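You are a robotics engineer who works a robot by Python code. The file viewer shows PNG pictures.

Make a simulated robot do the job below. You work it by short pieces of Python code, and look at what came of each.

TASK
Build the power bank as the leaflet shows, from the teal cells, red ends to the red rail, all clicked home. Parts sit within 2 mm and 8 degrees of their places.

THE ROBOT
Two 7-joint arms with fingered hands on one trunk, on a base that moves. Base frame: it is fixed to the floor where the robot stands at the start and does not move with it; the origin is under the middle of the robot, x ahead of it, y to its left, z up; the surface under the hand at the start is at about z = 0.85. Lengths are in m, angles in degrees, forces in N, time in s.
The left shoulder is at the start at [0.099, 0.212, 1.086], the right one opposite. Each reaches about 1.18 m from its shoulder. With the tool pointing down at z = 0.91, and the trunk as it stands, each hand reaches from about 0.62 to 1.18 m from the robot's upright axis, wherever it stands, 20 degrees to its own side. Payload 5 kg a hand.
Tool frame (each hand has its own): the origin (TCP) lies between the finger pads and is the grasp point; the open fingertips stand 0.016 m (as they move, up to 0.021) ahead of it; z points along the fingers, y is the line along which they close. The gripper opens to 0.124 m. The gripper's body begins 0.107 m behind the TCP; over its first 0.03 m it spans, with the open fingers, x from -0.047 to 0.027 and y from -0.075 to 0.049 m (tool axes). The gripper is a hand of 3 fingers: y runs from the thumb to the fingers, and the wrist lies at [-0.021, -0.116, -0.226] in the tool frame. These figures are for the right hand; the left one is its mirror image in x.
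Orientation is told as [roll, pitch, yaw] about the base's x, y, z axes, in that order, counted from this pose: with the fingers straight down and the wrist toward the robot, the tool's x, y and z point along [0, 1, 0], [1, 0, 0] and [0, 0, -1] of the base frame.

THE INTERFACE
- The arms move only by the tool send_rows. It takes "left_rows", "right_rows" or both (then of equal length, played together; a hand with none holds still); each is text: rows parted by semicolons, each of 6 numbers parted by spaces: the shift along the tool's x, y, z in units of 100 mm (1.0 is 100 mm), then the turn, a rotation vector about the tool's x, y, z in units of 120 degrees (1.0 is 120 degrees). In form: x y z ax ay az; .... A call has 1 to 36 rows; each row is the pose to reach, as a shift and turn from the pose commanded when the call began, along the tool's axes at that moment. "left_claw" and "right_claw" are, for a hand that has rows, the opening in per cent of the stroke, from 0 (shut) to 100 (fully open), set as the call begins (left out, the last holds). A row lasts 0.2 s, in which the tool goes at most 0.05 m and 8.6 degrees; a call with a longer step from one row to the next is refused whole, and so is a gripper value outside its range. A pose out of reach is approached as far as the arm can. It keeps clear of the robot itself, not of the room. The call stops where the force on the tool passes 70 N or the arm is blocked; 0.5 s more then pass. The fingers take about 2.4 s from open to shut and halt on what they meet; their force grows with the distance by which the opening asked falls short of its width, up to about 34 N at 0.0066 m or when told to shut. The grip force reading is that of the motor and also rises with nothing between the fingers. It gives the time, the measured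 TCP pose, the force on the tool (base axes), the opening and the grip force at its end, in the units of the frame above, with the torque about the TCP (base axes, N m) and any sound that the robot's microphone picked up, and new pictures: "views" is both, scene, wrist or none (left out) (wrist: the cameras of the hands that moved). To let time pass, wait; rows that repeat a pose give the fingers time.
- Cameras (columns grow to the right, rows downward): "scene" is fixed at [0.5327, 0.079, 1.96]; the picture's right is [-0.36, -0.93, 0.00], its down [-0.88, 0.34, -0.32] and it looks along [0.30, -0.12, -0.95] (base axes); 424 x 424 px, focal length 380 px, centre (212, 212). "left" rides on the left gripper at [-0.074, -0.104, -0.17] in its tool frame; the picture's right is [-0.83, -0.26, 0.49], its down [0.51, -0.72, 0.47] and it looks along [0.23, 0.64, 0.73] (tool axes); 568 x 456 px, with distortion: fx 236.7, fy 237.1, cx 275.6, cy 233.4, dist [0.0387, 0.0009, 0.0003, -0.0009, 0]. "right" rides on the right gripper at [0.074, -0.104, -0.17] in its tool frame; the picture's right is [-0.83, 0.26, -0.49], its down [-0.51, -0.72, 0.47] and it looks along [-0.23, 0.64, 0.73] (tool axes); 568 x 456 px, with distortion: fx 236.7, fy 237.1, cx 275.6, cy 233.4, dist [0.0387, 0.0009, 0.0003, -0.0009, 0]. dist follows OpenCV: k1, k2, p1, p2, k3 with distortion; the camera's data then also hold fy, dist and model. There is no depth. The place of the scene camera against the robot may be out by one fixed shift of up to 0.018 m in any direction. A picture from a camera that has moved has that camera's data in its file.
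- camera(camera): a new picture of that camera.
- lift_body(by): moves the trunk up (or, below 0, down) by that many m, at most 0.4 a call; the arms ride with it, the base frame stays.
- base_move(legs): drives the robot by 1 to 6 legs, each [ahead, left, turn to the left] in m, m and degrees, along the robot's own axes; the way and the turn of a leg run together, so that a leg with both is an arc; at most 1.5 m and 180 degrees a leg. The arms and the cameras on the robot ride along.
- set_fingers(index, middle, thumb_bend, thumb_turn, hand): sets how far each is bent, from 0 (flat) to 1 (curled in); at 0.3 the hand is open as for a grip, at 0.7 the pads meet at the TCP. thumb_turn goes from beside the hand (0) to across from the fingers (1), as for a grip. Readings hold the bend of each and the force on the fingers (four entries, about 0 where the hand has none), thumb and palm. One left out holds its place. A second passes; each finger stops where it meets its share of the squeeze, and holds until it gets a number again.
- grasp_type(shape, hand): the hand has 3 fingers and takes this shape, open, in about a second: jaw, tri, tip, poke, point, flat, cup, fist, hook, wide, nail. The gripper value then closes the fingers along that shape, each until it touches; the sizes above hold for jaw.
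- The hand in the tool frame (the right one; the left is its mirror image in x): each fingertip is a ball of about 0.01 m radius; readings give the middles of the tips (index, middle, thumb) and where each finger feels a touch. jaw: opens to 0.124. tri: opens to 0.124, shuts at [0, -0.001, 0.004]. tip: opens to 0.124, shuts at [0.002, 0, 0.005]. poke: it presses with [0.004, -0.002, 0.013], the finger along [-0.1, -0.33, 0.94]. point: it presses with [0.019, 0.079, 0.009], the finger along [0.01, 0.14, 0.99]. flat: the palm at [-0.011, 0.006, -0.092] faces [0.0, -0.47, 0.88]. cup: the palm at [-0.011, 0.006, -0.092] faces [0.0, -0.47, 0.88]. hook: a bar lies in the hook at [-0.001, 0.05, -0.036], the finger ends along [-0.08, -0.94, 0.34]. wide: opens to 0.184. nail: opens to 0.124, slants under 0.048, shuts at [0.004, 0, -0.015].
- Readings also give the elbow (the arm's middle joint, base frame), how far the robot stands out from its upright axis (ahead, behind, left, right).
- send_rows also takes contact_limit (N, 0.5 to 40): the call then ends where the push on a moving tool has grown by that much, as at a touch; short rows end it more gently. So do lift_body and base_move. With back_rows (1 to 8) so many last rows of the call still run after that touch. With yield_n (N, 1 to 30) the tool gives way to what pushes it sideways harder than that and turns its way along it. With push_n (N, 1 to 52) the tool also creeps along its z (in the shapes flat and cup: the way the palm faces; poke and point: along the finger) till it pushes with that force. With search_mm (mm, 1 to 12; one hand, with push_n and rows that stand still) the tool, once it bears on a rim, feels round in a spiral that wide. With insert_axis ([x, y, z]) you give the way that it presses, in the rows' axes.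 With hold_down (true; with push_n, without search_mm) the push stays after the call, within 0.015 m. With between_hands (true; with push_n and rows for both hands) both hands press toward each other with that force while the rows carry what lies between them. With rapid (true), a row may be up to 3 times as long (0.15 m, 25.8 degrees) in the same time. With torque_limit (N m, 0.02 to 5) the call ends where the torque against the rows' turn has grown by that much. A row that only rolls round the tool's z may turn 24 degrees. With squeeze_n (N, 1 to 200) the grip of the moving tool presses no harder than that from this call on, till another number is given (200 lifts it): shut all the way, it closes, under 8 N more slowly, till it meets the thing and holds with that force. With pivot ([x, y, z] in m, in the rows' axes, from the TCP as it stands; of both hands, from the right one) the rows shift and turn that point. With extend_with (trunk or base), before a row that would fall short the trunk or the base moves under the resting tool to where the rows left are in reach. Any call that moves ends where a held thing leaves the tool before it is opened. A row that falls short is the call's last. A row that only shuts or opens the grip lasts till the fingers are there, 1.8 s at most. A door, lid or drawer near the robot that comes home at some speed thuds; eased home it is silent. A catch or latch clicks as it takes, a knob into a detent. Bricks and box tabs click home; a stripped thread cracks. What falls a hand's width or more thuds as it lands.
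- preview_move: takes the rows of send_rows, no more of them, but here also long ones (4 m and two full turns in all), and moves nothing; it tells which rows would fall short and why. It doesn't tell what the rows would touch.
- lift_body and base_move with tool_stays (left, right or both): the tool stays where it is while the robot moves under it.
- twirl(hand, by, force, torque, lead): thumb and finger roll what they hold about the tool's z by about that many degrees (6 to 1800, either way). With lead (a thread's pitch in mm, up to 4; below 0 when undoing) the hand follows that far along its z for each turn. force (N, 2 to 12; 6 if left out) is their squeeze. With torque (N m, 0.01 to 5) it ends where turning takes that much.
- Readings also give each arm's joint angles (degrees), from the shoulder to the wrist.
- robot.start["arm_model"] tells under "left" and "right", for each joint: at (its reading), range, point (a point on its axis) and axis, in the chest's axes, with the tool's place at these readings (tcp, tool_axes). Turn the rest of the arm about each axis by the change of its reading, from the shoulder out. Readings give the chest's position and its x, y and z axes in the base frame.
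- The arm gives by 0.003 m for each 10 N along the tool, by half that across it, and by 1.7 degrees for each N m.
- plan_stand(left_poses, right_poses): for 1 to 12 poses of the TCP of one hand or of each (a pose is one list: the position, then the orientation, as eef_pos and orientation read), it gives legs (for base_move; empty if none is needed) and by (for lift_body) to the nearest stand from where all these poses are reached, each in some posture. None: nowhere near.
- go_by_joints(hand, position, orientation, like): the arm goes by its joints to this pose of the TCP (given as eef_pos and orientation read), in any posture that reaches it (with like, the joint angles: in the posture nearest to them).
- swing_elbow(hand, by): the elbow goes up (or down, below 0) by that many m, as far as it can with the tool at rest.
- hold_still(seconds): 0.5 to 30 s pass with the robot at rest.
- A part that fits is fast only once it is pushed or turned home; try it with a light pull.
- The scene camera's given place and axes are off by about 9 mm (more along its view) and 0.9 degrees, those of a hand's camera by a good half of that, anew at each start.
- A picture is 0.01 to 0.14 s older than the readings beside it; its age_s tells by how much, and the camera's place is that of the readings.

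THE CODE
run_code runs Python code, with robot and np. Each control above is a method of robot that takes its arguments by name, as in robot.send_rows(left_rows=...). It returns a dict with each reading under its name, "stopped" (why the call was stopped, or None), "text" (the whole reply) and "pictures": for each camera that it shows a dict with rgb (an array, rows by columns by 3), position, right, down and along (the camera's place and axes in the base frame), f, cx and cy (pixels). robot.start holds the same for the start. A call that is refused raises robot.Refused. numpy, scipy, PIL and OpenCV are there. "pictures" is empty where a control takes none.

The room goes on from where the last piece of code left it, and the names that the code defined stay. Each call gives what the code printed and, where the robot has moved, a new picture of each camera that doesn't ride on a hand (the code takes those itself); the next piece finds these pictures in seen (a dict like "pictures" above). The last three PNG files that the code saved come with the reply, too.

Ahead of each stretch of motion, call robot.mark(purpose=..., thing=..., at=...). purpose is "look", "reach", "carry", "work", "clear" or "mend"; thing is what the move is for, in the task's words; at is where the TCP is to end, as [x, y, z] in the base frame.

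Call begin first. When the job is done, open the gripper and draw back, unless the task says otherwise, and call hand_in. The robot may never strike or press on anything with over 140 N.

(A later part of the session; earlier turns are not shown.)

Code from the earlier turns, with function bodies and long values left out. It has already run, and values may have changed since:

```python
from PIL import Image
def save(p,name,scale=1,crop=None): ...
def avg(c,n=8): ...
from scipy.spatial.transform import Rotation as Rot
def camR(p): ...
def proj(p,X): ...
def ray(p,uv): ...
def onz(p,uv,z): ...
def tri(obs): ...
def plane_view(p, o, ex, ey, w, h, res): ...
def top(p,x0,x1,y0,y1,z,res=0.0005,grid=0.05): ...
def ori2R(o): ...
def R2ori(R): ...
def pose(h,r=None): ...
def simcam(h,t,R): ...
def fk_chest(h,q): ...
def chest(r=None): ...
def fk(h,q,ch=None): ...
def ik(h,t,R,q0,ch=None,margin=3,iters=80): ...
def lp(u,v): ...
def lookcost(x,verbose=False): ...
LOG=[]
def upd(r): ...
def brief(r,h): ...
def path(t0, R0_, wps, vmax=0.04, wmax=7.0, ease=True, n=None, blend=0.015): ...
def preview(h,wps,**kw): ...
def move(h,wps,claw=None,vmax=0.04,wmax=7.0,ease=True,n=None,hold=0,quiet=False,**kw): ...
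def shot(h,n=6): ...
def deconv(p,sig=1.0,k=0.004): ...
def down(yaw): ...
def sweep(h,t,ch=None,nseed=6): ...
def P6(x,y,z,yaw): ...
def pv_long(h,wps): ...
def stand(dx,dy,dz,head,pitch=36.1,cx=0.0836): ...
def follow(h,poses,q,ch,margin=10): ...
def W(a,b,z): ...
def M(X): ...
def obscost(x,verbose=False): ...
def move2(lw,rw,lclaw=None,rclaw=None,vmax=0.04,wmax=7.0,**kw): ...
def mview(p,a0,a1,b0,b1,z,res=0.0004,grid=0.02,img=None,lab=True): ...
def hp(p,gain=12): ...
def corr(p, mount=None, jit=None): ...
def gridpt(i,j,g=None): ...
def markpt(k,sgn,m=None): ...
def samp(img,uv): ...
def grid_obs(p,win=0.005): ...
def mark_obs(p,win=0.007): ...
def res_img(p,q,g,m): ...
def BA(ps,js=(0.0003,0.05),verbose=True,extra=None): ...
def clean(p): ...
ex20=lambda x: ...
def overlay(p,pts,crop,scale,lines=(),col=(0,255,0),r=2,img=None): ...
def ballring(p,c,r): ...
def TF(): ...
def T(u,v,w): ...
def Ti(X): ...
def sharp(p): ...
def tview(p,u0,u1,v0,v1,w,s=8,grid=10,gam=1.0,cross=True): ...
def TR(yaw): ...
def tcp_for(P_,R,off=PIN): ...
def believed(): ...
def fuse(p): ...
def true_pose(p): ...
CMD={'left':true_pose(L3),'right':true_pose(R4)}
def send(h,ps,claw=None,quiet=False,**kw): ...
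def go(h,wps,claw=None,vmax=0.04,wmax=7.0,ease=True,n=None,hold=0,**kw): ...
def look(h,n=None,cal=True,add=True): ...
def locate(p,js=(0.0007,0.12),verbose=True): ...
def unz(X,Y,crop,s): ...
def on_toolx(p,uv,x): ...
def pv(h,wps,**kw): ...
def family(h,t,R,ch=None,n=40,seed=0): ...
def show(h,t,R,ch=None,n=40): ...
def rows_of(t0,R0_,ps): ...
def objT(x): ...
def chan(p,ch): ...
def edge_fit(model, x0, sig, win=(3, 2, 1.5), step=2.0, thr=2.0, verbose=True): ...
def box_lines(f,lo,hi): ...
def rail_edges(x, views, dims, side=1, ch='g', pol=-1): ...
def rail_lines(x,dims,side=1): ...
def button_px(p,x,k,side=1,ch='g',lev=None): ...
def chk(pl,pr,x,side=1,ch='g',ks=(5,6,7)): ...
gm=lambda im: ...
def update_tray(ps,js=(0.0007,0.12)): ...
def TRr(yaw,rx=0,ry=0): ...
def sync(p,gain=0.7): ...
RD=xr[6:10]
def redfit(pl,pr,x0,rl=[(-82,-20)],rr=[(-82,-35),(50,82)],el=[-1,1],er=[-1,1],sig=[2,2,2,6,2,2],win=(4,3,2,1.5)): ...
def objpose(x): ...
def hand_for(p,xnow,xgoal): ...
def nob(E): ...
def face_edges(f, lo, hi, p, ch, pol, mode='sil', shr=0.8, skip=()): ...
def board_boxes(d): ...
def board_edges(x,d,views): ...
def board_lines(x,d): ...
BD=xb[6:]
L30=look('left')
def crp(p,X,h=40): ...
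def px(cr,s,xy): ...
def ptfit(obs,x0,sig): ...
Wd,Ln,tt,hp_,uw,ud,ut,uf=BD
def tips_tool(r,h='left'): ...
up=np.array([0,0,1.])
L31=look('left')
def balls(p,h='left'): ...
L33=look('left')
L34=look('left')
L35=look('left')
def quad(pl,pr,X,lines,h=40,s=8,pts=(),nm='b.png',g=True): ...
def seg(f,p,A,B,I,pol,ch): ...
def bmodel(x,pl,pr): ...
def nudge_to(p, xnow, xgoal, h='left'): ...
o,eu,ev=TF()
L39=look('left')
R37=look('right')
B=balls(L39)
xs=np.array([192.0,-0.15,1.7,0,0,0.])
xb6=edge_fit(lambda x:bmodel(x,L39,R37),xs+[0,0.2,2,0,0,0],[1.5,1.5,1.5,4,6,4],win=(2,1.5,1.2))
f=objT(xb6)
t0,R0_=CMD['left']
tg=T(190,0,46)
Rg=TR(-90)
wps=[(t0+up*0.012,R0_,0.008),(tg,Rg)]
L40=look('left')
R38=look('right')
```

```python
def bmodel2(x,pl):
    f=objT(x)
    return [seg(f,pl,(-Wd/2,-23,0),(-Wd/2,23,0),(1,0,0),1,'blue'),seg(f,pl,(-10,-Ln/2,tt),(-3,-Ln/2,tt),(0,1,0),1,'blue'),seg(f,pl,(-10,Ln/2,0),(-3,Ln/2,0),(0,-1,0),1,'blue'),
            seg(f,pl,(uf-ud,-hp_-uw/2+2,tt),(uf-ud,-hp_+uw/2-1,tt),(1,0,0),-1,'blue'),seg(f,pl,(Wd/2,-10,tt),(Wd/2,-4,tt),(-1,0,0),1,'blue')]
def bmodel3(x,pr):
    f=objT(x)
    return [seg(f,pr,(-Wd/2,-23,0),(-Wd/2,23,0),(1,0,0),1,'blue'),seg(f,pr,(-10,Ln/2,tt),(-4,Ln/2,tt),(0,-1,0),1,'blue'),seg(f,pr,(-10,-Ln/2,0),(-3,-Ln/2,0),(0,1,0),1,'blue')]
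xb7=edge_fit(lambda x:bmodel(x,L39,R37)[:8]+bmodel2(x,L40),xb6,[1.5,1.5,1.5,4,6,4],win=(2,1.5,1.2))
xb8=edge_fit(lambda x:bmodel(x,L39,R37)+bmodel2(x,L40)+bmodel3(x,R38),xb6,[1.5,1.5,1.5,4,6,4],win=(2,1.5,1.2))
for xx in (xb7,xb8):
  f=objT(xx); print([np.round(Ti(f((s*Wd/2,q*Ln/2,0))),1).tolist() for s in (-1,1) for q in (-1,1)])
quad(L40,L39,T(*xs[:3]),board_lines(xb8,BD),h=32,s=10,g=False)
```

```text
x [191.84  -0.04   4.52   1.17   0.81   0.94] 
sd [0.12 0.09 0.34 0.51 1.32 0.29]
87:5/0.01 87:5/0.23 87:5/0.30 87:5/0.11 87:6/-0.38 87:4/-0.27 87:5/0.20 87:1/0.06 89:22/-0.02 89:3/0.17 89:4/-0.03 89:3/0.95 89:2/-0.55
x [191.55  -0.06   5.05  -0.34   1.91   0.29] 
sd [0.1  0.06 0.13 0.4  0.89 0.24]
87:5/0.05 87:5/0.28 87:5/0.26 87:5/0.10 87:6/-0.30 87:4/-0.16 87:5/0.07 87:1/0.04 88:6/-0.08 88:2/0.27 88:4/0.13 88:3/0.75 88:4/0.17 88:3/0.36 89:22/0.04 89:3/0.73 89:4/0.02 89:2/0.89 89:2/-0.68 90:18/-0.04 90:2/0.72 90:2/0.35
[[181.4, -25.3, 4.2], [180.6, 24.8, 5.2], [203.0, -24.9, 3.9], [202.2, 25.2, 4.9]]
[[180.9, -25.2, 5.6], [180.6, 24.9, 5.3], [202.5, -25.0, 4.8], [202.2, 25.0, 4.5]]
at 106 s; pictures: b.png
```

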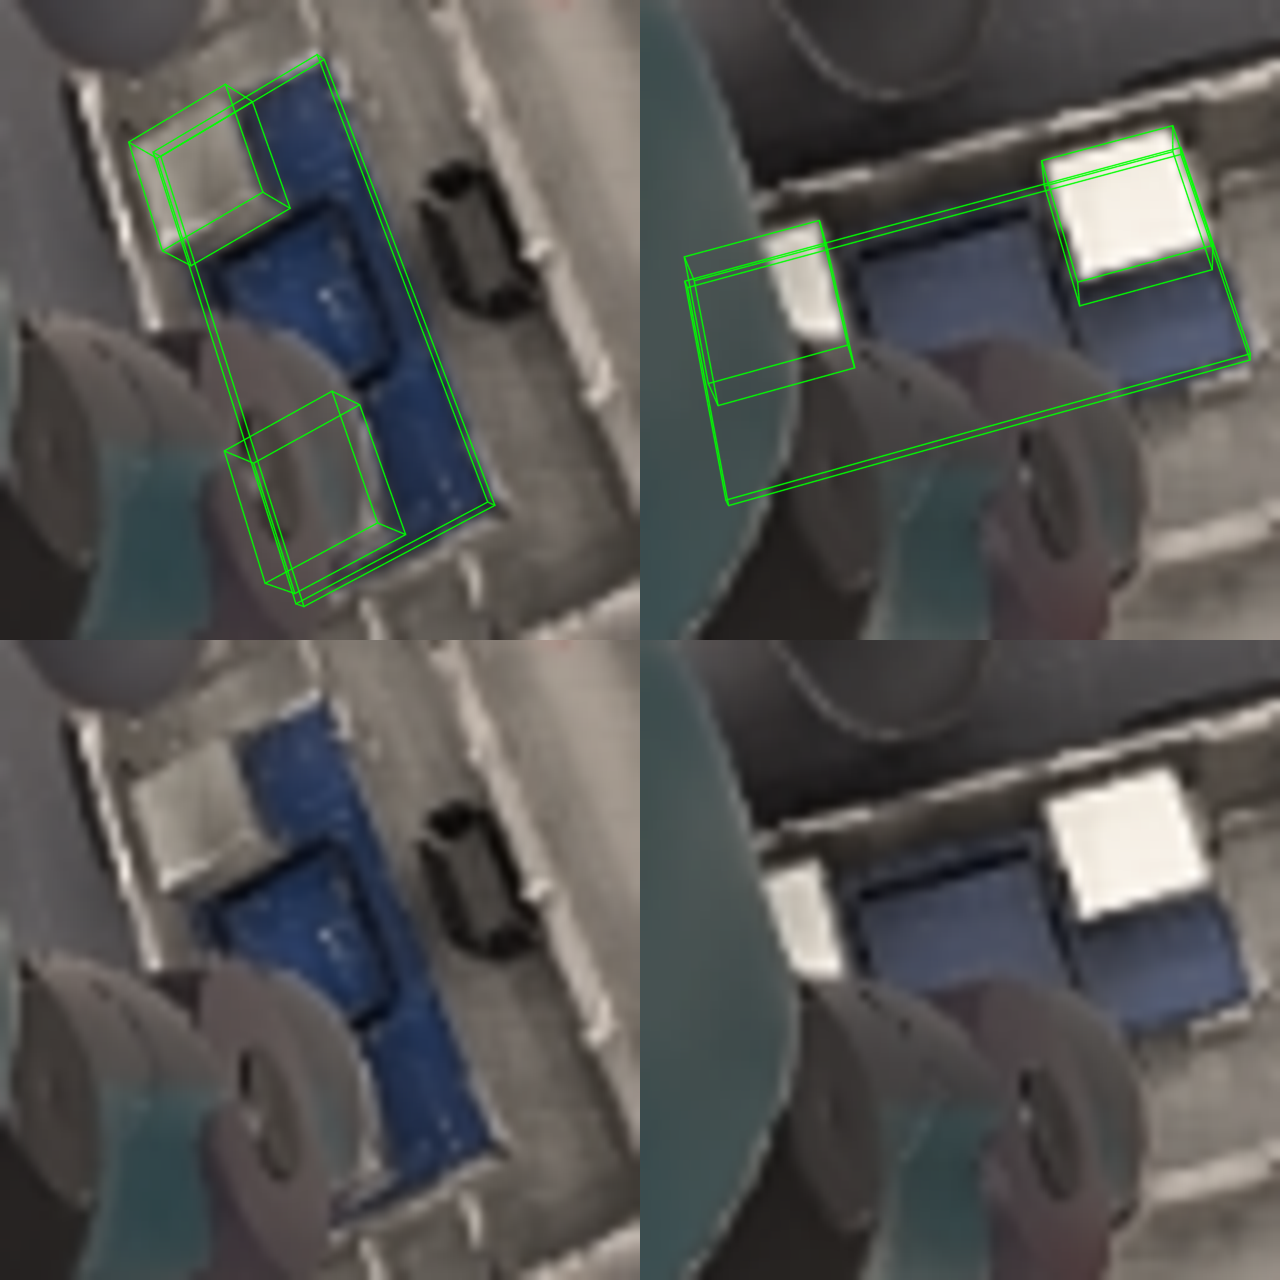

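```python
r=upd(robot.grasp_type(shape='poke',hand='left')); print(r['left_fingertips'],r['left_bend'],r['left_opening'],r['stopped'])
L41=look('left'); R39=look('right')
B=balls(L41); print(np.round(Ti(B),1))
quad(L41,R39,B[0],[],h=60,s=5,pts=B)
```

```text
[[-0.0036, 0.0093, 0.0057], [0.014, -0.0043, -0.0528], [-0.0141, 0.0005, -0.0457]] [0.66, 0.91, 1.0, 0.93] 0.0001 None
pic 91 left 62 8 med 0.17 jit [0.28 1.1  1.13] [0.05 0.08 0.04] sd [0.07 0.06 0.13] | T [189.36   0.62  45.57] [  -0.19   -0.16 -100.69] | true-cmd [-0.64  0.62 -0.43] [-0.12  0.21 -0.36]
pic 92 right 85 0 med 0.13 jit [-0.22 -0.57 -0.25] [ 0.01 -0.03 -0.  ] sd [0.16 0.09 0.25] | T [  80.71 -276.06   89.19] [ 6.66 24.73 22.31] | true-cmd [ 0.11 -0.27 -0.18] [0.05 0.   0.05]
[[186.4 -10.2  39.2]
 [204.2   3.5  97.6]
 [176.1  -1.2  90.6]]
Traceback (most recent call last):
  File "code94", line 5, in <module>
    quad(L41,R39,B[0],[],h=60,s=5,pts=B)
    ~~~~^^^^^^^^^^^^^^^^^^^^^^^^^^^^^^^^
  File "code85", line 16, in quad
    Image.fromarray(np.vstack([row(pts,lines),row([],[])])).save(nm)
                               ~~~^^^^^^^^^^^
  File "code85", line 15, in <lambda>
    row=lambda P_,L_:np.hstack([overlay(corr(pl),P_,cl,s,L_,img=f(sharp(pl))),overlay(corr(pr),P_,cr_,s,L_,img=f(sharp(pr)))])
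                     ~~~~~~~~~^^^^^^^^^^^^^^^^^^^^^^^^^^^^^^^^^^^^^^^^^^^^^^^^^^^^^^^^^^^^^^^^^^^^^^^^^^^^^^^^^^^^^^^^^^^^^^^^
ValueError: all the input array dimensions except for the concatenation axis must match exactly, but along dimension 0, the array at index 0 has size 600 and the array at index 1 has size 595
at 108 s; pictures: scene
```

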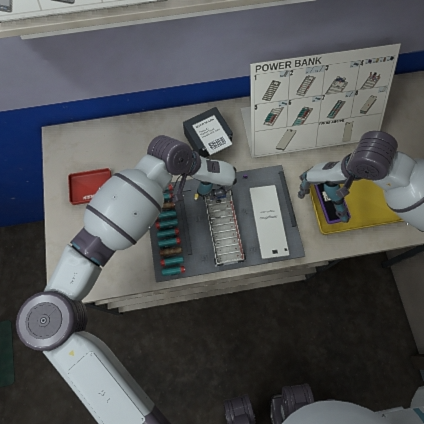

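```python
def crp(p,X,h=40):
    c=np.round(proj(corr(p),X)).astype(int); return (int(c[0]-h),int(c[1]-h),int(c[0]+h),int(c[1]+h))
t,R=true_pose(L41)
pp=t+R@(np.array([-4,-2,13.])+[0.7,1.5,0.7])/1000
quad(L41,R39,B[0],[],h=60,s=5,pts=list(B)+[pp])
```

```text
at 108 s; pictures: b.png
```

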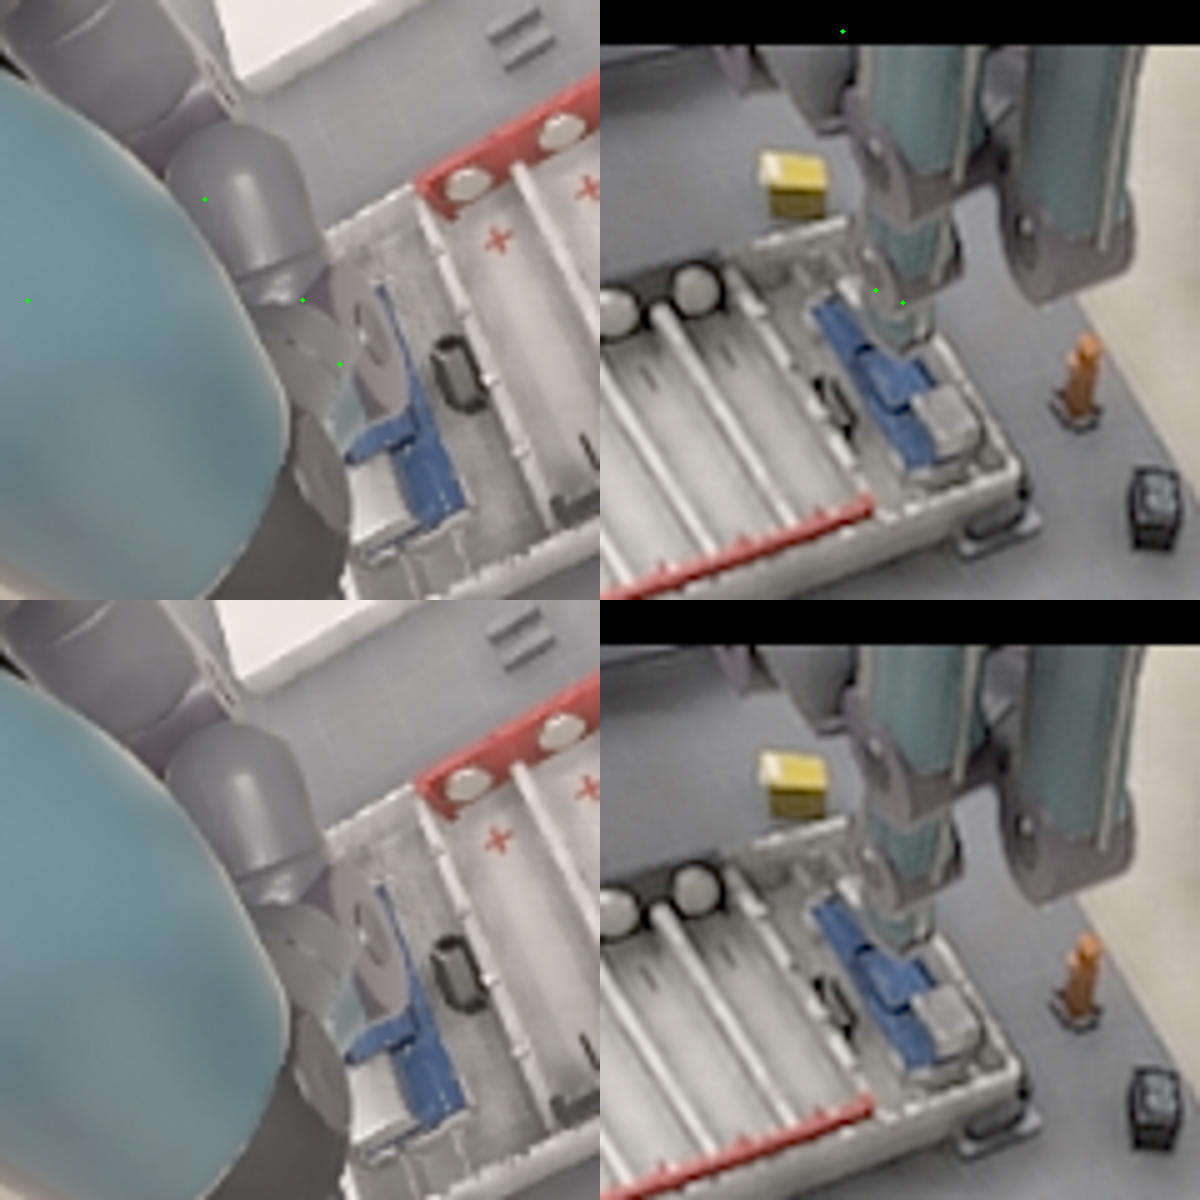

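```python
FD=np.array([0.1,-0.33,0.94]); FD/=np.linalg.norm(FD)
def pokeR(yaw):
    R=TR(yaw); d=R@FD; ax=np.cross(d,-up); return Rot.from_rotvec(ax/np.linalg.norm(ax)*np.arcsin(np.linalg.norm(ax))).as_matrix()@R
PB=np.array([-3.6+0.7,9.3+1.5,5.7+0.7])/1000
def poke_at(u,v,w,yaw):
    R=pokeR(yaw); return T(u,v,w)-R@PB,R
sync(L41,0.7)
tg,Rg=poke_at(193.2,-1.5,23,-90)
robot.mark(purpose='work',thing='board',at=list(map(float,tg-up*0.007)))
t0,R0_=CMD['left']
print(pv('left',[(tg+up*0.008,Rg),(tg,Rg,0.005)]))
r=go('left',[(tg+up*0.008,Rg),(tg,Rg,0.005)],wmax=6)
r=go('left',[(tg-up*0.010,Rg,0.0015)],contact_limit=2.0,ease=False)
L42=look('left'); R40=look('right'); B=balls(L42); print(np.round(Ti(B),1))
quad(L42,R40,T(192,0,6),board_lines(xb8,BD),h=40,s=8,pts=[B[0]])
```

```text
6 every row is in reach
True
t 109.4 stop: None | left T [196.5  11.7  25.4] z 0.893 [-6.0, -19.2, -99.3] F [-0.1, -0.7, 0.6] open 0.0001 g 0.1 [0.0, 0.0, 0.0, 0.1, 0.1, 0.0]
t 110.8 stop: stopped in row 4 (left hand): the force on the tool changed by as much as was asked; the commanded pose now lies on the row's line, as far along as the tool got | left T [195.6  12.7  22.9] z 0.8905 [-6.0, -19.2, -99.3] F [0.2, 0.5, 1.4] open 0.0001 g 0.1 [0.9, 0.0, 0.1, 0.0, 0.1, 0.0]
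   > left_touch: [[-0.0036, -0.0037, 0.0107], -, -]
   > heard: snap
   > stopped in row 4 (left hand): the force on the tool changed by as much as was asked; the commanded pose now lies on the row's line, as far along as the tool got
pic 93 left 32 8 med 0.10 jit [0.95 0.69 1.04] [-0.12 -0.11  0.14] sd [0.06 0.1  0.15] | T [196.41  12.64  23.39] [ -5.81 -19.29 -99.2 ] | true-cmd [ 0.86 -0.03  0.49] [-0.12 -0.16  0.17]
pic 94 right 92 0 med 0.14 jit [-0.14 -0.64 -0.17] [-0.   -0.02 -0.  ] sd [0.15 0.09 0.24] | T [  80.65 -276.14   89.32] [ 6.66 24.75 22.31] | true-cmd [ 0.05 -0.34 -0.06] [0.04 0.02 0.05]
[[192.1   8.7  20.1]
 [214.9  33.7  74. ]
 [193.6  31.1  69.3]]
at 111 s; pictures: scene, b.png
```

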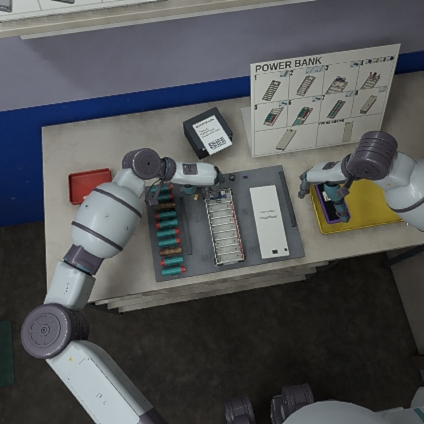

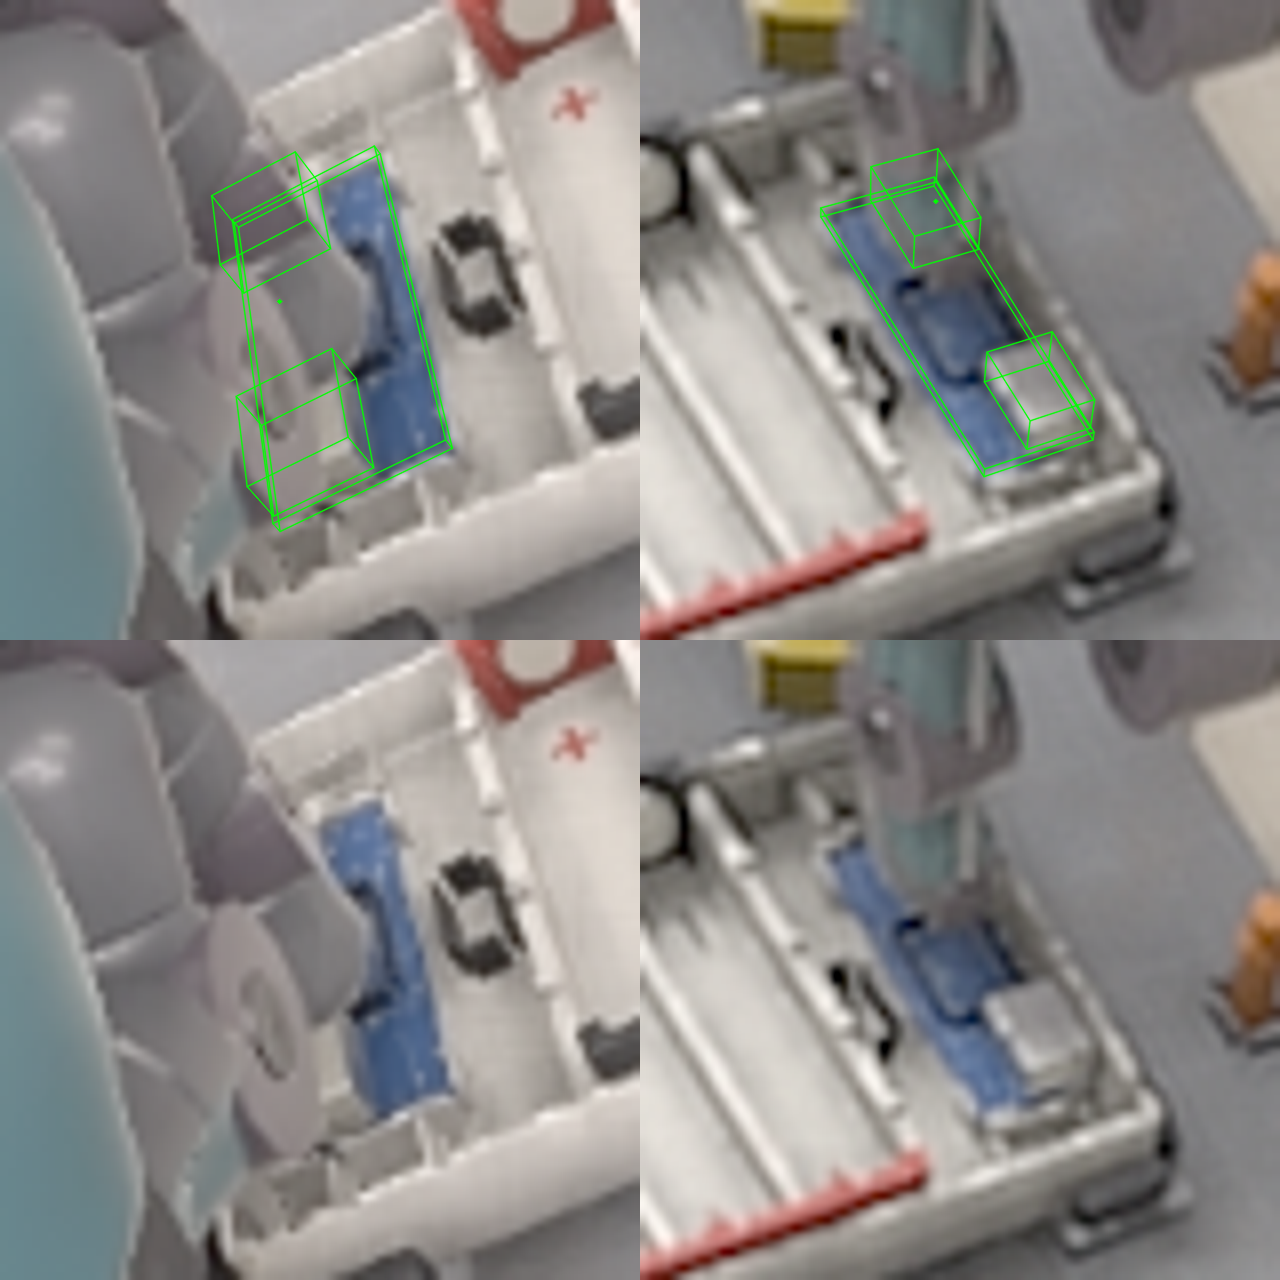

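```python
for i,r_ in enumerate(LOG):
    if 'heard' in r_['text'] or 'heard' in r_: print(i,r_['time_s'],r_.get('heard'),[l for l in r_['text'].split('\n') if 'heard' in l])
print([ (i,r_['time_s'],r_['left_ft_force']) for i,r_ in enumerate(LOG) if np.linalg.norm(r_['left_ft_force'])>4])
print([r_['time_s'] for r_ in LOG])
for r_ in LOG[-3:]: print(r_['left_fingertips'],r_['left_bend'])
xb9=edge_fit(lambda x:bmodel2(x,L42)[:3]+bmodel3(x,R40)+bmodel(x,L42,R40)[10:13],xb8+[0.3,0,-1,0,0,0],[1.5,1.5,1.5,4,3,4],win=(2,1.5,1.2))
xb8b=edge_fit(lambda x:bmodel2(x,L40)[:3]+bmodel3(x,R38)+bmodel(x,L40,R37)[10:13],xb8,[1.5,1.5,1.5,4,3,4],win=(2,1.5,1.2))
```

```text
57 110.8 snap ['heard: snap']
[(20, 44.6, [2.2, 1.3, 11.6]), (21, 46.5, [2.5, 2.6, 28.8]), (23, 49.1, [-0.4, 4.6, 2.6]), (24, 50.2, [0.1, 4.8, 0.7]), (37, 75.2, [0.3, 1.8, 21.2])]
[2.5, 5.6, 6.5, 9.4, 12.0, 13.7, 14.9, 15.8, 20.0, 23.7, 28.9, 30.7, 31.2, 32.4, 34.6, 35.3, 37.5, 39.3, 41.2, 42.9, 44.6, 46.5, 47.8, 49.1, 50.2, 52.4, 53.5, 58.7, 60.7, 61.3, 62.4, 64.9, 65.9, 68.3, 70.2, 71.5, 73.1, 75.2, 76.7, 77.6, 81.1, 83.5, 85.0, 86.2, 89.2, 92.7, 94.4, 95.5, 97.2, 98.9, 100.0, 100.6, 101.1, 102.6, 106.1, 107.7, 109.4, 110.8]
[[-0.0036, 0.0093, 0.0057], [0.014, -0.0043, -0.0528], [-0.0141, 0.0005, -0.0457]] [0.66, 0.91, 1.0, 0.93]
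[[-0.0049, 0.0012, 0.0044], [0.0126, -0.0043, -0.0569], [-0.0093, -0.0044, -0.0505]] [0.71, 0.93, 1.0, 1.0]
[[-0.0046, 0.001, 0.0041], [0.0126, -0.0043, -0.0569], [-0.0081, -0.0038, -0.0497]] [0.71, 0.93, 1.0, 1.0]
x [191.41   0.63   4.22   2.72   3.5    1.38] 
sd [0.12 0.18 0.14 0.3  1.59 0.38]
93:16/0.04 93:3/0.06 93:4/0.14 94:18/-0.24 94:1/1.72 94:2/0.58 94:4/0.05 94:3/0.48 94:4/0.30
x [191.8   -0.06   4.61  -0.34   0.77   0.44] 
sd [0.13 0.12 0.17 0.51 1.54 0.38]
89:22/-0.00 89:3/0.49 89:4/0.21 90:18/0.01 90:2/0.32 90:2/0.65 88:4/-0.06 88:3/0.75 88:4/0.28
at 111 s; pictures: none, as the robot has not moved
```

```python
for i in (17,18,19,20,21,22,33,34,35,36,37,38):
    r_=LOG[i]; print(i,r_['time_s'],np.round(Ti(r_['left_eef_pos']),1),r_['left_opening'],r_['left_ft_force'],[l for l in r_['text'].split('\n') if not l.startswith(('time_s','left_','right_','trunk','robot x','stands','chest','left joints','right joints')) or 'touch' in l])
print(RD)
def vview(p,u0,u1,w0,w1,v,s=6,flip=False):
    q=corr(p); q['rgb']=sharp(p); o,eu,ev=TF()
    if flip: return plane_view(q,T(u1,v,w1),-eu,-up,(u1-u0)/1000+1e-9,(w1-w0)/1000+1e-9,0.001/s)
    return plane_view(q,T(u0,v,w1),eu,-up,(u1-u0)/1000+1e-9,(w1-w0)/1000+1e-9,0.001/s)
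ims=[vview(L40,-20,180,-8,24,-35.4,7),vview(L42,-20,180,-8,24,-35.4,7),vview(R38,-20,180,-8,24,35.2,7),vview(R40,-20,180,-8,24,35.2,7)]
Image.fromarray(gm(np.vstack(ims))).save('a.png')
save(L42,'b.png',2)
```

```text
17 39.3 [76.5 36.5 24.7] 0.0 [0.0, 0.6, 0.0] ['left_touch: [[-0.01, 0.0019, 0.0045], [0.016, 0.0018, 0.0035], [-0.0004, -0.0027, 0.0043]]', "stopped in row 6 (left hand): the force on the tool changed by as much as was asked; the commanded pose now lies on the row's line, as far along as the tool got"]
18 41.2 [76.5 36.2 24.7] 0.0086 [1.2, -1.0, 2.2] ['left_touch: [-, -, [-0.0025, -0.02, 0.0154]]']
19 42.9 [77.9 23.5 33. ] 0.0075 [-0.5, -0.8, -0.1] []
20 44.6 [78.6 24.1 30.4] 0.0086 [2.2, 1.3, 11.6] ['left_touch: [[-0.0086, 0.0131, 0.0145], [0.0099, 0.009, 0.0136], -]']
21 46.5 [78.5 24.3 30.1] 0.0085 [2.5, 2.6, 28.8] ['left_touch: [[-0.0095, 0.0116, 0.0138], [0.0101, 0.0085, 0.0138], -]']
22 47.8 [78.9 23.7 32.1] 0.009 [0.1, 0.1, -0.1] []
33 68.3 [ 76.  -35.2  27.7] 0.0001 [0.1, -0.2, 1.6] ['left_touch: [[-0.0077, 0.0025, 0.0044], [0.0147, 0.0023, 0.0046], [-0.0002, -0.0021, 0.0044]]', "stopped in row 9 (left hand): the force on the tool changed by as much as was asked; the commanded pose now lies on the row's line, as far along as the tool got"]
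34 70.2 [ 75.8 -35.5  26.7] 0.0001 [-0.5, 1.3, 0.4] ['left_touch: [[-0.0078, 0.002, 0.0041], [0.0157, 0.0021, 0.0053], [-0.0002, -0.0031, 0.0042]]', "stopped in row 7 (left hand): the force on the tool changed by as much as was asked; the commanded pose now lies on the row's line, as far along as the tool got"]
35 71.5 [ 75.9 -35.7  27. ] 0.0088 [-0.1, -0.1, 1.5] ['left_touch: [-, -, [-0.0036, -0.0191, 0.0165]]']
36 73.1 [ 77.1 -48.9  33. ] 0.0096 [-0.7, -1.0, -0.5] []
37 75.2 [ 76.7 -49.4  28.8] 0.0098 [0.3, 1.8, 21.2] ['left_touch: [-, -, [-0.0006, -0.0133, 0.013]]']
38 76.7 [ 85.6 -51.9  47.3] 0.0106 [-0.6, 0.7, 0.3] []
[88.2698  2.2134 15.5503  4.252 ]
at 111 s; pictures: a.png, b.png
```

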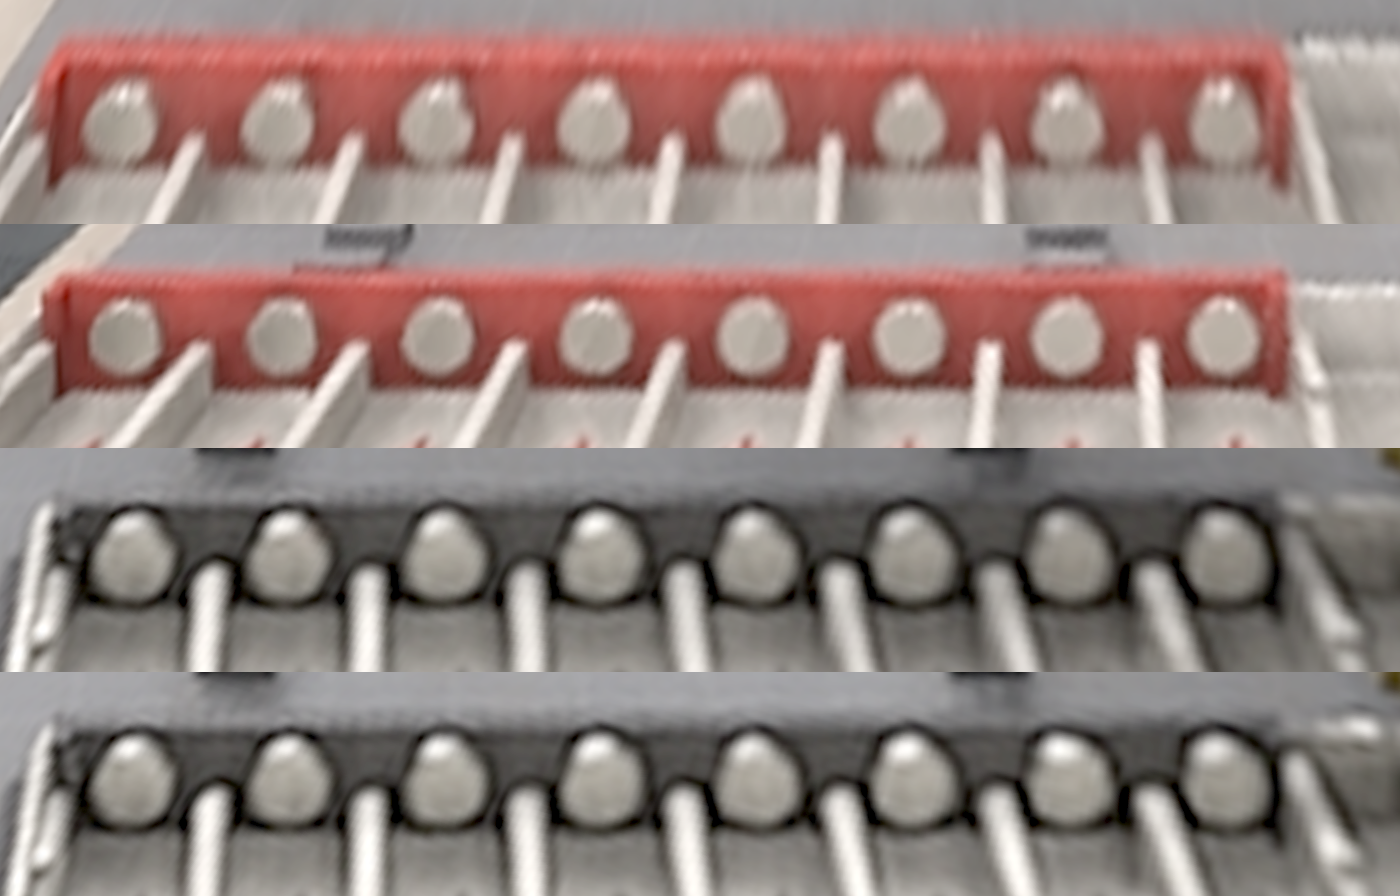

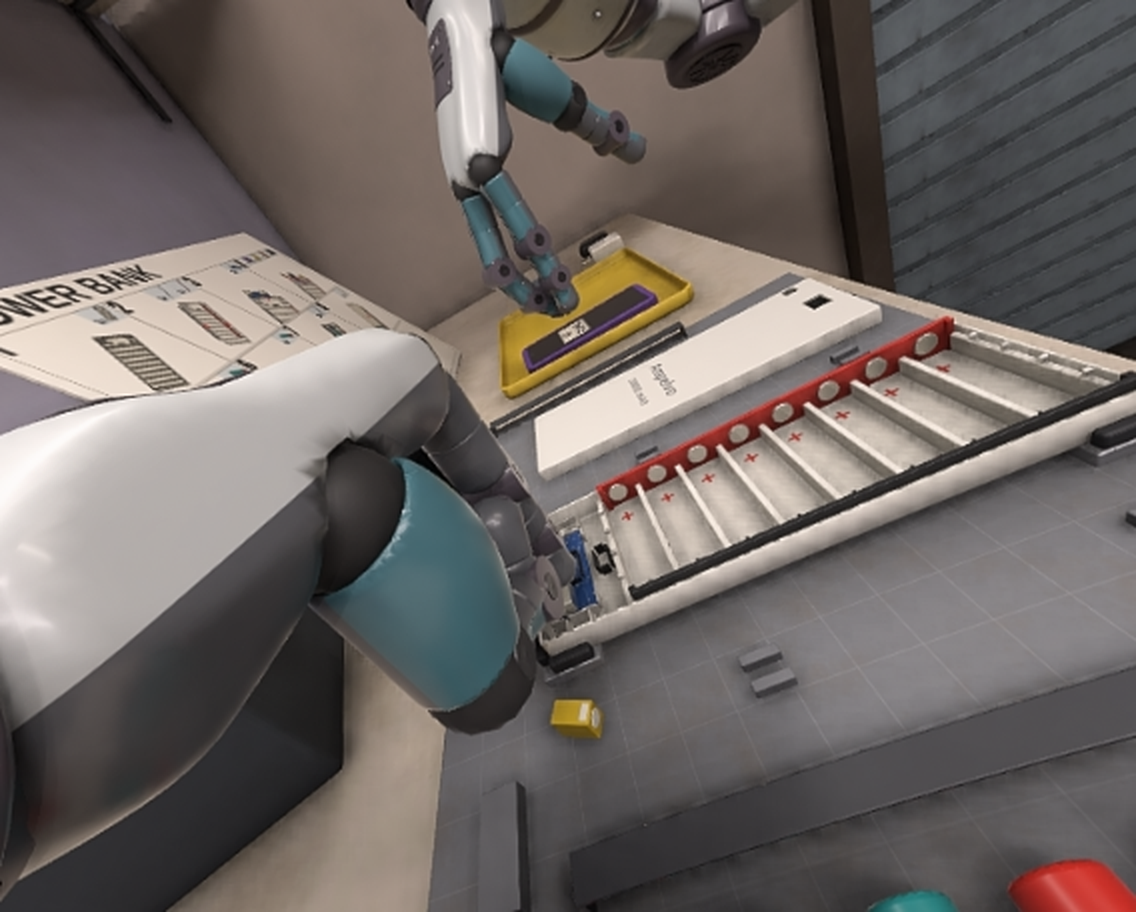

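```python
for k in range(10,41):
    p=globals()['R%d'%k]; print(k,p['id'],np.round(Ti(corr(p)['position']),1),end=' | ')
print()
def edgepos(p,A,B,I,pol,ch,wn=2.5,step=1.0):
    q=corr(p); img=chan(p,ch)
    L=np.linalg.norm(proj(q,A)-proj(q,B)); m=max(2,int(round(L/step)))
    s=(np.arange(m)+.5)/m; X=A+np.outer(s,B-A); uv=proj(q,X); tg=proj(q,X+(B-A)*1e-3)-uv; tg/=np.linalg.norm(tg,axis=1)[:,None]
    nr=np.c_[-tg[:,1],tg[:,0]]; dz=((proj(q,X+I*0.001)-uv)*nr).sum(1); nr*=np.sign(dz)[:,None]
    o=np.arange(-wn-1,wn+1.01,0.125)
    pr=samp(img,uv[:,None]+o[None,:,None]*nr[:,None]).mean(0)
    gr=(pr[8:]-pr[:-8])*pol; og=o[4:-4]; k=np.argmax(gr); w=np.maximum(gr-0.5*gr[k],0)*(np.abs(og-og[k])<1.6)
    return (w*og).sum()/w.sum()/np.abs(dz).mean()   # mm along I ; pol=+1: brighter toward I
print('red rail: top inner edge, outer lower edge (at the wall top), wall outer-bottom')
for k in range(22,41):
    p=globals()['R%d'%k]
    print(k,[round(edgepos(p,T(a,-35.6,15.3),T(b,-35.6,15.3),up,-1,'red'),2) for a,b in ((-5,30),(120,160))],[round(edgepos(p,T(a,-37.8,11.8),T(b,-37.8,11.8),up,1,'red'),2) for a,b in ((-5,30),(120,160))],
      'black', [round(edgepos(p,T(a,37.5,15.3),T(b,37.5,15.3),up,1,'g'),2) for a,b in ((-5,30),(110,150))])
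print('board rear edge, as height')
for k in (37,38,39,40):
    p=globals()['R%d'%k]
    print(k,[round(edgepos(p,T(181,a,4.6),T(181,b,4.6),up,1,'blue'),2) for a,b in ((-18,-8),(-8,4),(6,18))],round(edgepos(p,T(192,-11,12),T(201,-11,12),up,-1,'g'),2))
```

```text
10 24 [  35.8 -233.5  295.4] | 11 26 [  35.9 -233.7  295.6] | 12 28 [  35.9 -233.6  295.6] | 13 30 [  35.5 -233.8  295.7] | 14 32 [  35.  -233.7  296.3] | 15 34 [  34.  -233.5  296.9] | 16 41 [  36.  -233.7  295.5] | 17 43 [  35.4 -233.7  295.5] | 18 45 [  35.9 -233.7  295.5] | 19 47 [  35.8 -233.6  295.4] | 20 49 [  35.6 -233.8  295.2] | 21 51 [  35.9 -233.8  295.1] | 22 53 [  35.7 -233.8  295.3] | 23 55 [  35.6 -233.8  295.3] | 24 57 [  35.6 -233.8  295.3] | 25 59 [  34.2 -234.   296.1] | 26 63 [  35.8 -233.8  295.2] | 27 65 [  35.9 -233.8  295.4] | 28 68 [  35.7 -233.9  295.4] | 29 70 [  36.1 -233.8  295.4] | 30 72 [  35.5 -234.1  295.3] | 31 75 [  35.7 -234.   295.2] | 32 77 [  35.5 -234.1  295.1] | 33 80 [  35.7 -234.4  295.1] | 34 82 [  36.  -233.6  295.4] | 35 84 [  36.2 -233.7  295.3] | 36 86 [  35.9 -233.9  295.2] | 37 88 [  35.9 -233.9  295.1] | 38 90 [  35.6 -234.3  295.1] | 39 92 [  35.9 -233.9  295.1] | 40 94 [  35.9 -233.9  295.2] | 
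red rail: top inner edge, outer lower edge (at the wall top), wall outer-bottom
code99:13: RuntimeWarning: invalid value encountered in scalar divide
  return (w*og).sum()/w.sum()/np.abs(dz).mean()   # mm along I ; pol=+1: brighter toward I
22 [np.float64(nan), np.float64(nan)] [np.float64(-0.44), np.float64(0.69)] black [np.float64(-1.62), np.float64(-0.69)]
23 [np.float64(nan), np.float64(nan)] [np.float64(-0.99), np.float64(-0.13)] black [np.float64(-1.8), np.float64(-0.76)]
24 [np.float64(1.23), np.float64(1.55)] [np.float64(1.59), np.float64(1.2)] black [np.float64(-1.79), np.float64(-0.7)]
25 [np.float64(0.8), np.float64(1.03)] [np.float64(0.96), np.float64(0.66)] black [np.float64(-1.53), np.float64(-2.94)]
26 [np.float64(1.73), np.float64(2.06)] [np.float64(1.86), np.float64(1.7)] black [np.float64(-0.9), np.float64(-0.27)]
27 [np.float64(1.8), np.float64(2.07)] [np.float64(1.94), np.float64(1.65)] black [np.float64(-0.81), np.float64(-0.29)]
28 [np.float64(1.7), np.float64(2.1)] [np.float64(1.79), np.float64(1.65)] black [np.float64(-0.9), np.float64(-0.33)]
29 [np.float64(1.87), np.float64(1.92)] [np.float64(2.23), np.float64(1.46)] black [np.float64(-1.04), np.float64(-0.32)]
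30 [np.float64(1.71), np.float64(2.09)] [np.float64(1.93), np.float64(1.72)] black [np.float64(-0.75), np.float64(-0.21)]
31 [np.float64(1.74), np.float64(2.1)] [np.float64(1.84), np.float64(1.75)] black [np.float64(-0.82), np.float64(-0.29)]
32 [np.float64(1.76), np.float64(2.32)] [np.float64(1.96), np.float64(1.98)] black [np.float64(-0.71), np.float64(-0.06)]
33 [np.float64(1.84), np.float64(2.35)] [np.float64(2.21), np.float64(2.04)] black [np.float64(-1.03), np.float64(0.4)]
34 [np.float64(1.91), np.float64(2.27)] [np.float64(2.29), np.float64(2.02)] black [np.float64(-1.11), np.float64(0.17)]
35 [np.float64(1.87), np.float64(2.22)] [np.float64(2.21), np.float64(1.93)] black [np.float64(-1.09), np.float64(0.17)]
36 [np.float64(1.79), np.float64(2.23)] [np.float64(2.15), np.float64(1.99)] black [np.float64(-1.13), np.float64(0.23)]
37 [np.float64(1.78), np.float64(2.25)] [np.float64(2.13), np.float64(2.01)] black [np.float64(-1.17), np.float64(0.25)]
38 [np.float64(1.74), np.float64(2.23)] [np.float64(2.12), np.float64(1.85)] black [np.float64(-1.24), np.float64(0.03)]
39 [np.float64(1.77), np.float64(2.21)] [np.float64(2.1), np.float64(1.87)] black [np.float64(-1.25), np.float64(-0.08)]
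40 [np.float64(1.75), np.float64(2.12)] [np.float64(2.13), np.float64(1.9)] black [np.float64(-1.17), np.float64(-0.44)]
board rear edge, as height
37 [np.float64(-0.05), np.float64(-0.34), np.float64(8.0)] 0.13
38 [np.float64(0.31), np.float64(-0.56), np.float64(-0.03)] -4.45
39 [np.float64(-0.06), np.float64(-0.6), np.float64(0.1)] -0.18
40 [np.float64(-1.1), np.float64(-2.08), np.float64(-1.09)] -0.78
at 111 s; pictures: none, as the robot has not moved
```

```python
np.set_printoptions(legacy='1.25')
def ep(*a,**k): return round(float(edgepos(*a,**k)),2)
for k in (10,11,12,13,14,15,16,17,22,23,24,25,26,27,40):
    p=globals()['R%d'%k]
    print(k,'wall bottom',[ep(p,T(a,-40,-2),T(b,-40,-2),up,1,'g') for a,b in ((25,50),(120,160))],
          'nearwall',ep(p,T(-15.3,-25,11.8),T(-15.3,25,11.8),up,-1,'g') ,
          'farwall',ep(p,T(208,-25,11.8),T(208,0,11.8),up,-1,'g'),
          'left wall far',ep(p,T(170,40,11.8),T(180,40,11.8),up,-1,'g'),
          'blk buttons low',[ep(p,T(a-2,34,4),T(a+2,34,4),up,1,'g') for a in (-0.7,21.5,132.5,154.7)],
          'top',[ep(p,T(a-2,34.5,14),T(a+2,34.5,14),up,-1,'g') for a in (-0.7,21.5,132.5,154.7)])
```

```text
10 wall bottom [1.35, 1.66] nearwall 10.89 farwall -0.38 left wall far 0.4 blk buttons low [3.27, 3.25, 3.84, 3.93] top [-0.29, -0.02, 0.82, 0.99]
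11 wall bottom [1.27, 1.58] nearwall 9.88 farwall -0.7 left wall far 0.43 blk buttons low [3.4, nan, nan, nan] top [3.17, 1.16, 2.6, 3.08]
12 wall bottom [1.42, 1.74] nearwall 11.36 farwall -0.36 left wall far 0.46 blk buttons low [3.29, nan, nan, nan] top [1.32, 3.33, 3.42, 3.56]
13 wall bottom [1.35, 1.69] nearwall 11.73 farwall -0.32 left wall far 0.5 blk buttons low [-0.14, -0.01, 0.01, 0.02] top [0.59, 0.53, 0.64, 0.49]
14 wall bottom [1.12, 1.42] nearwall 2.2 farwall -0.38 left wall far 0.2 blk buttons low [-0.4, -0.5, -0.14, -0.23] top [-0.03, -0.15, -0.01, -0.22]
15 wall bottom [1.27, 1.32] nearwall 2.25 farwall -0.5 left wall far 0.18 blk buttons low [-0.38, -0.41, -0.4, -0.12] top [-0.21, -0.16, -0.21, -0.21]
16 wall bottom [0.85, 0.96] nearwall 10.49 farwall -0.72 left wall far -0.05 blk buttons low [-0.05, -0.06, 0.0, 0.05] top [0.68, 0.63, 0.57, 0.44]
17 wall bottom [0.69, 0.86] nearwall 11.37 farwall -0.67 left wall far -0.01 blk buttons low [-0.23, -0.14, 1.8, -1.63] top [0.4, 0.46, 3.72, 0.33]
22 wall bottom [0.08, 0.52] nearwall 11.19 farwall -0.64 left wall far -0.04 blk buttons low [-0.35, -0.23, -0.06, -0.12] top [0.41, 0.36, 0.5, 0.5]
23 wall bottom [0.01, 0.46] nearwall 11.07 farwall -0.6 left wall far -0.08 blk buttons low [-0.48, -0.37, -0.15, -0.09] top [0.3, 0.32, 0.49, 0.39]
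24 wall bottom [-0.02, 0.55] nearwall 11.04 farwall -0.56 left wall far -0.04 blk buttons low [-0.4, -0.4, -0.1, -0.06] top [0.37, 0.27, 0.45, 0.54]
25 wall bottom [0.29, 0.35] nearwall 11.9 farwall -0.82 left wall far -0.1 blk buttons low [-0.29, -0.27, 2.82, -4.01] top [0.45, 0.4, nan, 3.88]
26 wall bottom [1.19, 0.99] nearwall 4.53 farwall 5.1 left wall far 0.77 blk buttons low [0.43, 0.51, 0.59, 0.64] top [0.98, 1.05, 1.15, 1.08]
27 wall bottom [1.18, 0.92] nearwall 4.82 farwall -0.93 left wall far 0.59 blk buttons low [0.46, 0.53, 0.63, 0.58] top [1.07, 1.09, 1.13, 1.02]
40 wall bottom [1.19, 1.38] nearwall 9.62 farwall -0.91 left wall far 0.83 blk buttons low [0.49, 0.59, 0.65, 0.48] top [1.05, 1.0, 1.11, 1.13]
at 111 s; pictures: none, as the robot has not moved
```

```python
for p in (L30,L31,L34,L35,L39,L40,L41,L42): print(p['id'],np.round(Ti(corr(p)['position'])),end=' ')
print()
# line measurement: each view gives a plane (a line in the v-w section) for an edge
def sect(p,u0,u1,v,w,pol,ch,wn=2.0):
    c=Ti(corr(p)['position']); d=np.array([v-c[1],w-c[2]]); d/=np.linalg.norm(d); n=np.array([d[1],-d[0]])
    if n[1]<0 or (abs(n[1])<0.05 and n[0]<0): n=-n
    I=n[0]*ev+n[1]*up
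    o_=edgepos(p,T(u0,v,w),T(u1,v,w),I,pol,ch,wn=wn); return n,n@[v,w]+o_
def solve(S,nm):
    A=np.array([s[0] for s in S]); b=np.array([s[1] for s in S]); k=np.isfinite(b); x=np.linalg.lstsq(A[k],b[k],rcond=None)[0]; print(nm,np.round(x,2),'res',np.round(b-A@x,2)); return x
for (a,b) in ((20,70),(100,150)):
    solve([sect(p,a,b,-37.6,15.8,-1,'red') for p in (L35,L39,L40,L41,L42)],'red top outer')
    gaps=[(x+7,x+9) for x in np.arange(-0.7,160,22.2) if a<x<b]+[(x-9,x-7) for x in np.arange(-0.7,160,22.2) if a<x<b]
    S=[]
    for p in (L35,L39,L40,L41,L42):
        ss=[sect(p,g0,g1,-35.4,0.5,1,'red') for g0,g1 in gaps]; S.append((ss[0][0],np.nanmedian([s[1] for s in ss])))
    solve(S,'red bottom inner')
    print('right cam top inner',sect(R40,a,b,-35.4,16,-1,'red'))
    solve([sect(p,a,b,40,11.8,-1,'g',1.2) for p in (L31,L33,L34)]+[sect(R40,a,b,40,11.8,-1,'g',1.2)],'left wall outer top?')
ims=[vview(p,60,180,-8,24,-35.4,11) for p in (L39,L40,L42)]
Image.fromarray(gm(np.vstack(ims))).save('a.png')
```

```text
69 [ 72. -14. 219.] 71 [ 115. -161.  198.] 76 [ 116. -159.  211.] 79 [113.   7. 230.] 87 [113.   6. 226.] 89 [116. 102. 220.] 91 [116. 103. 219.] 93 [136. 167. 160.] 
red top outer [-37.16  16.34] res [  nan   nan -0.01  0.01 -0.  ]
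red bottom inner [-36.55   0.51] res [ 0.17  0.17 -0.37 -0.31  0.38]
right cam top inner (array([0.815 , 0.5795]), -19.118067634433004)
left wall outer top? [25.61 24.75] res [nan nan nan  0.]
red top outer [-37.45  16.07] res [ 0.04  0.06 -0.08 -0.11  0.11]
red bottom inner [-37.25  -1.49] res [ 0.25  0.22 -0.44 -0.5   0.53]
right cam top inner (array([0.815 , 0.5795]), -18.972529217521757)
left wall outer top? [37.51 12.27] res [-0.03  0.02 -0.01  0.02]
at 111 s; pictures: a.png
```

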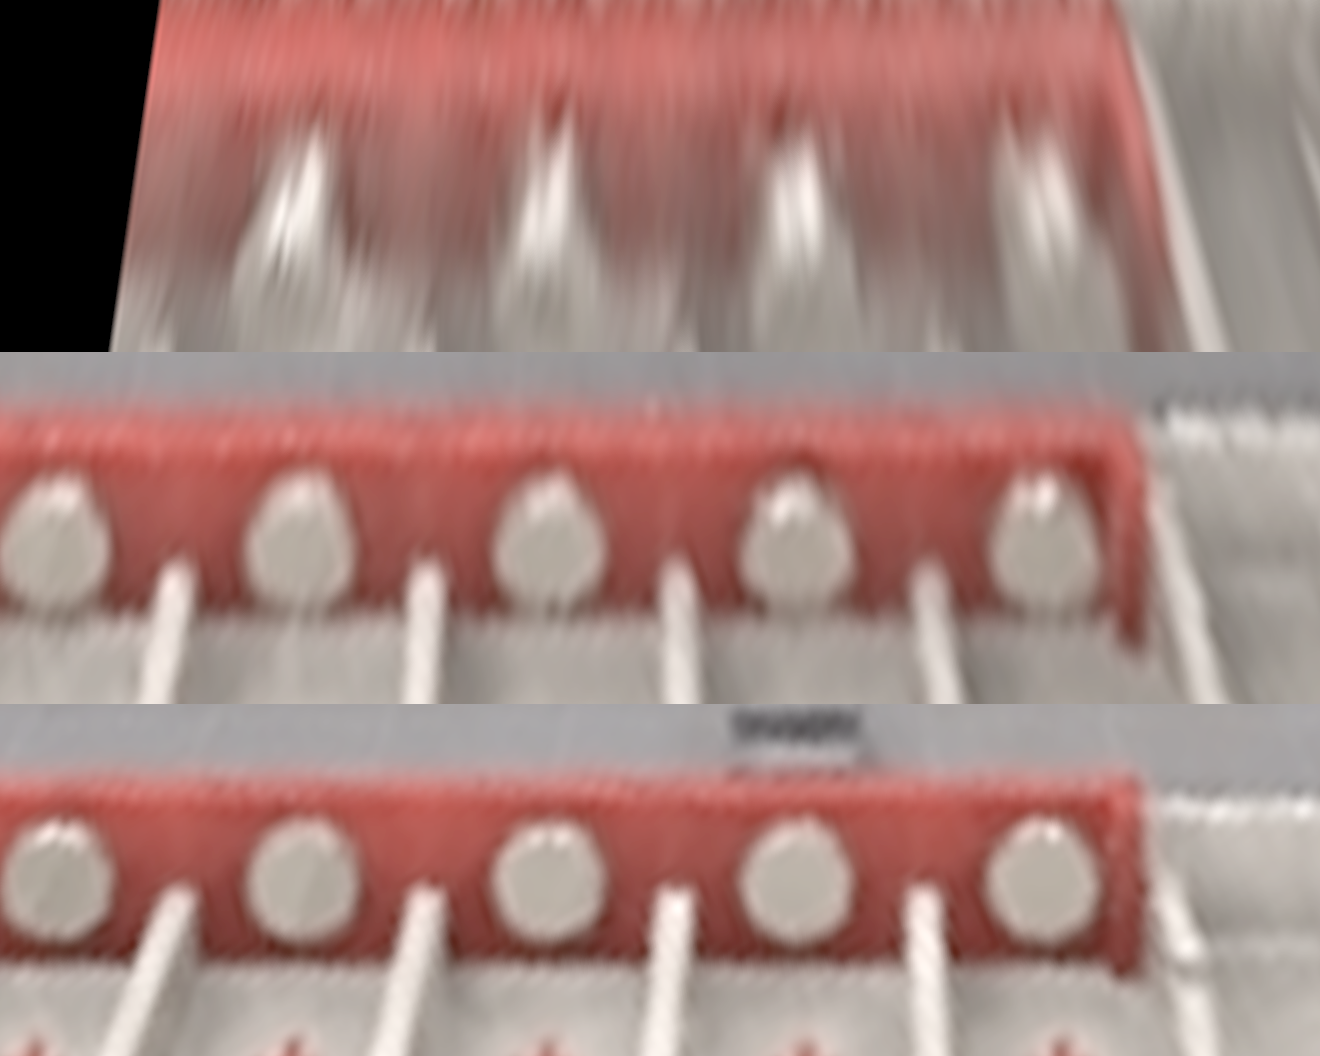

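```python
names=['R0','R1','R2','L0','L1','L2']
ims=[np.array(Image.fromarray(sharp(globals()[n]) if 'f32' in globals()[n] else globals()[n]['rgb']).resize((568,456))) for n in names]
Image.fromarray(np.vstack([np.hstack(ims[:3]),np.hstack(ims[3:])])).save('a.png')
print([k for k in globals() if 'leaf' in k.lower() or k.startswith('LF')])
```

```text
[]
at 111 s; pictures: a.png
```

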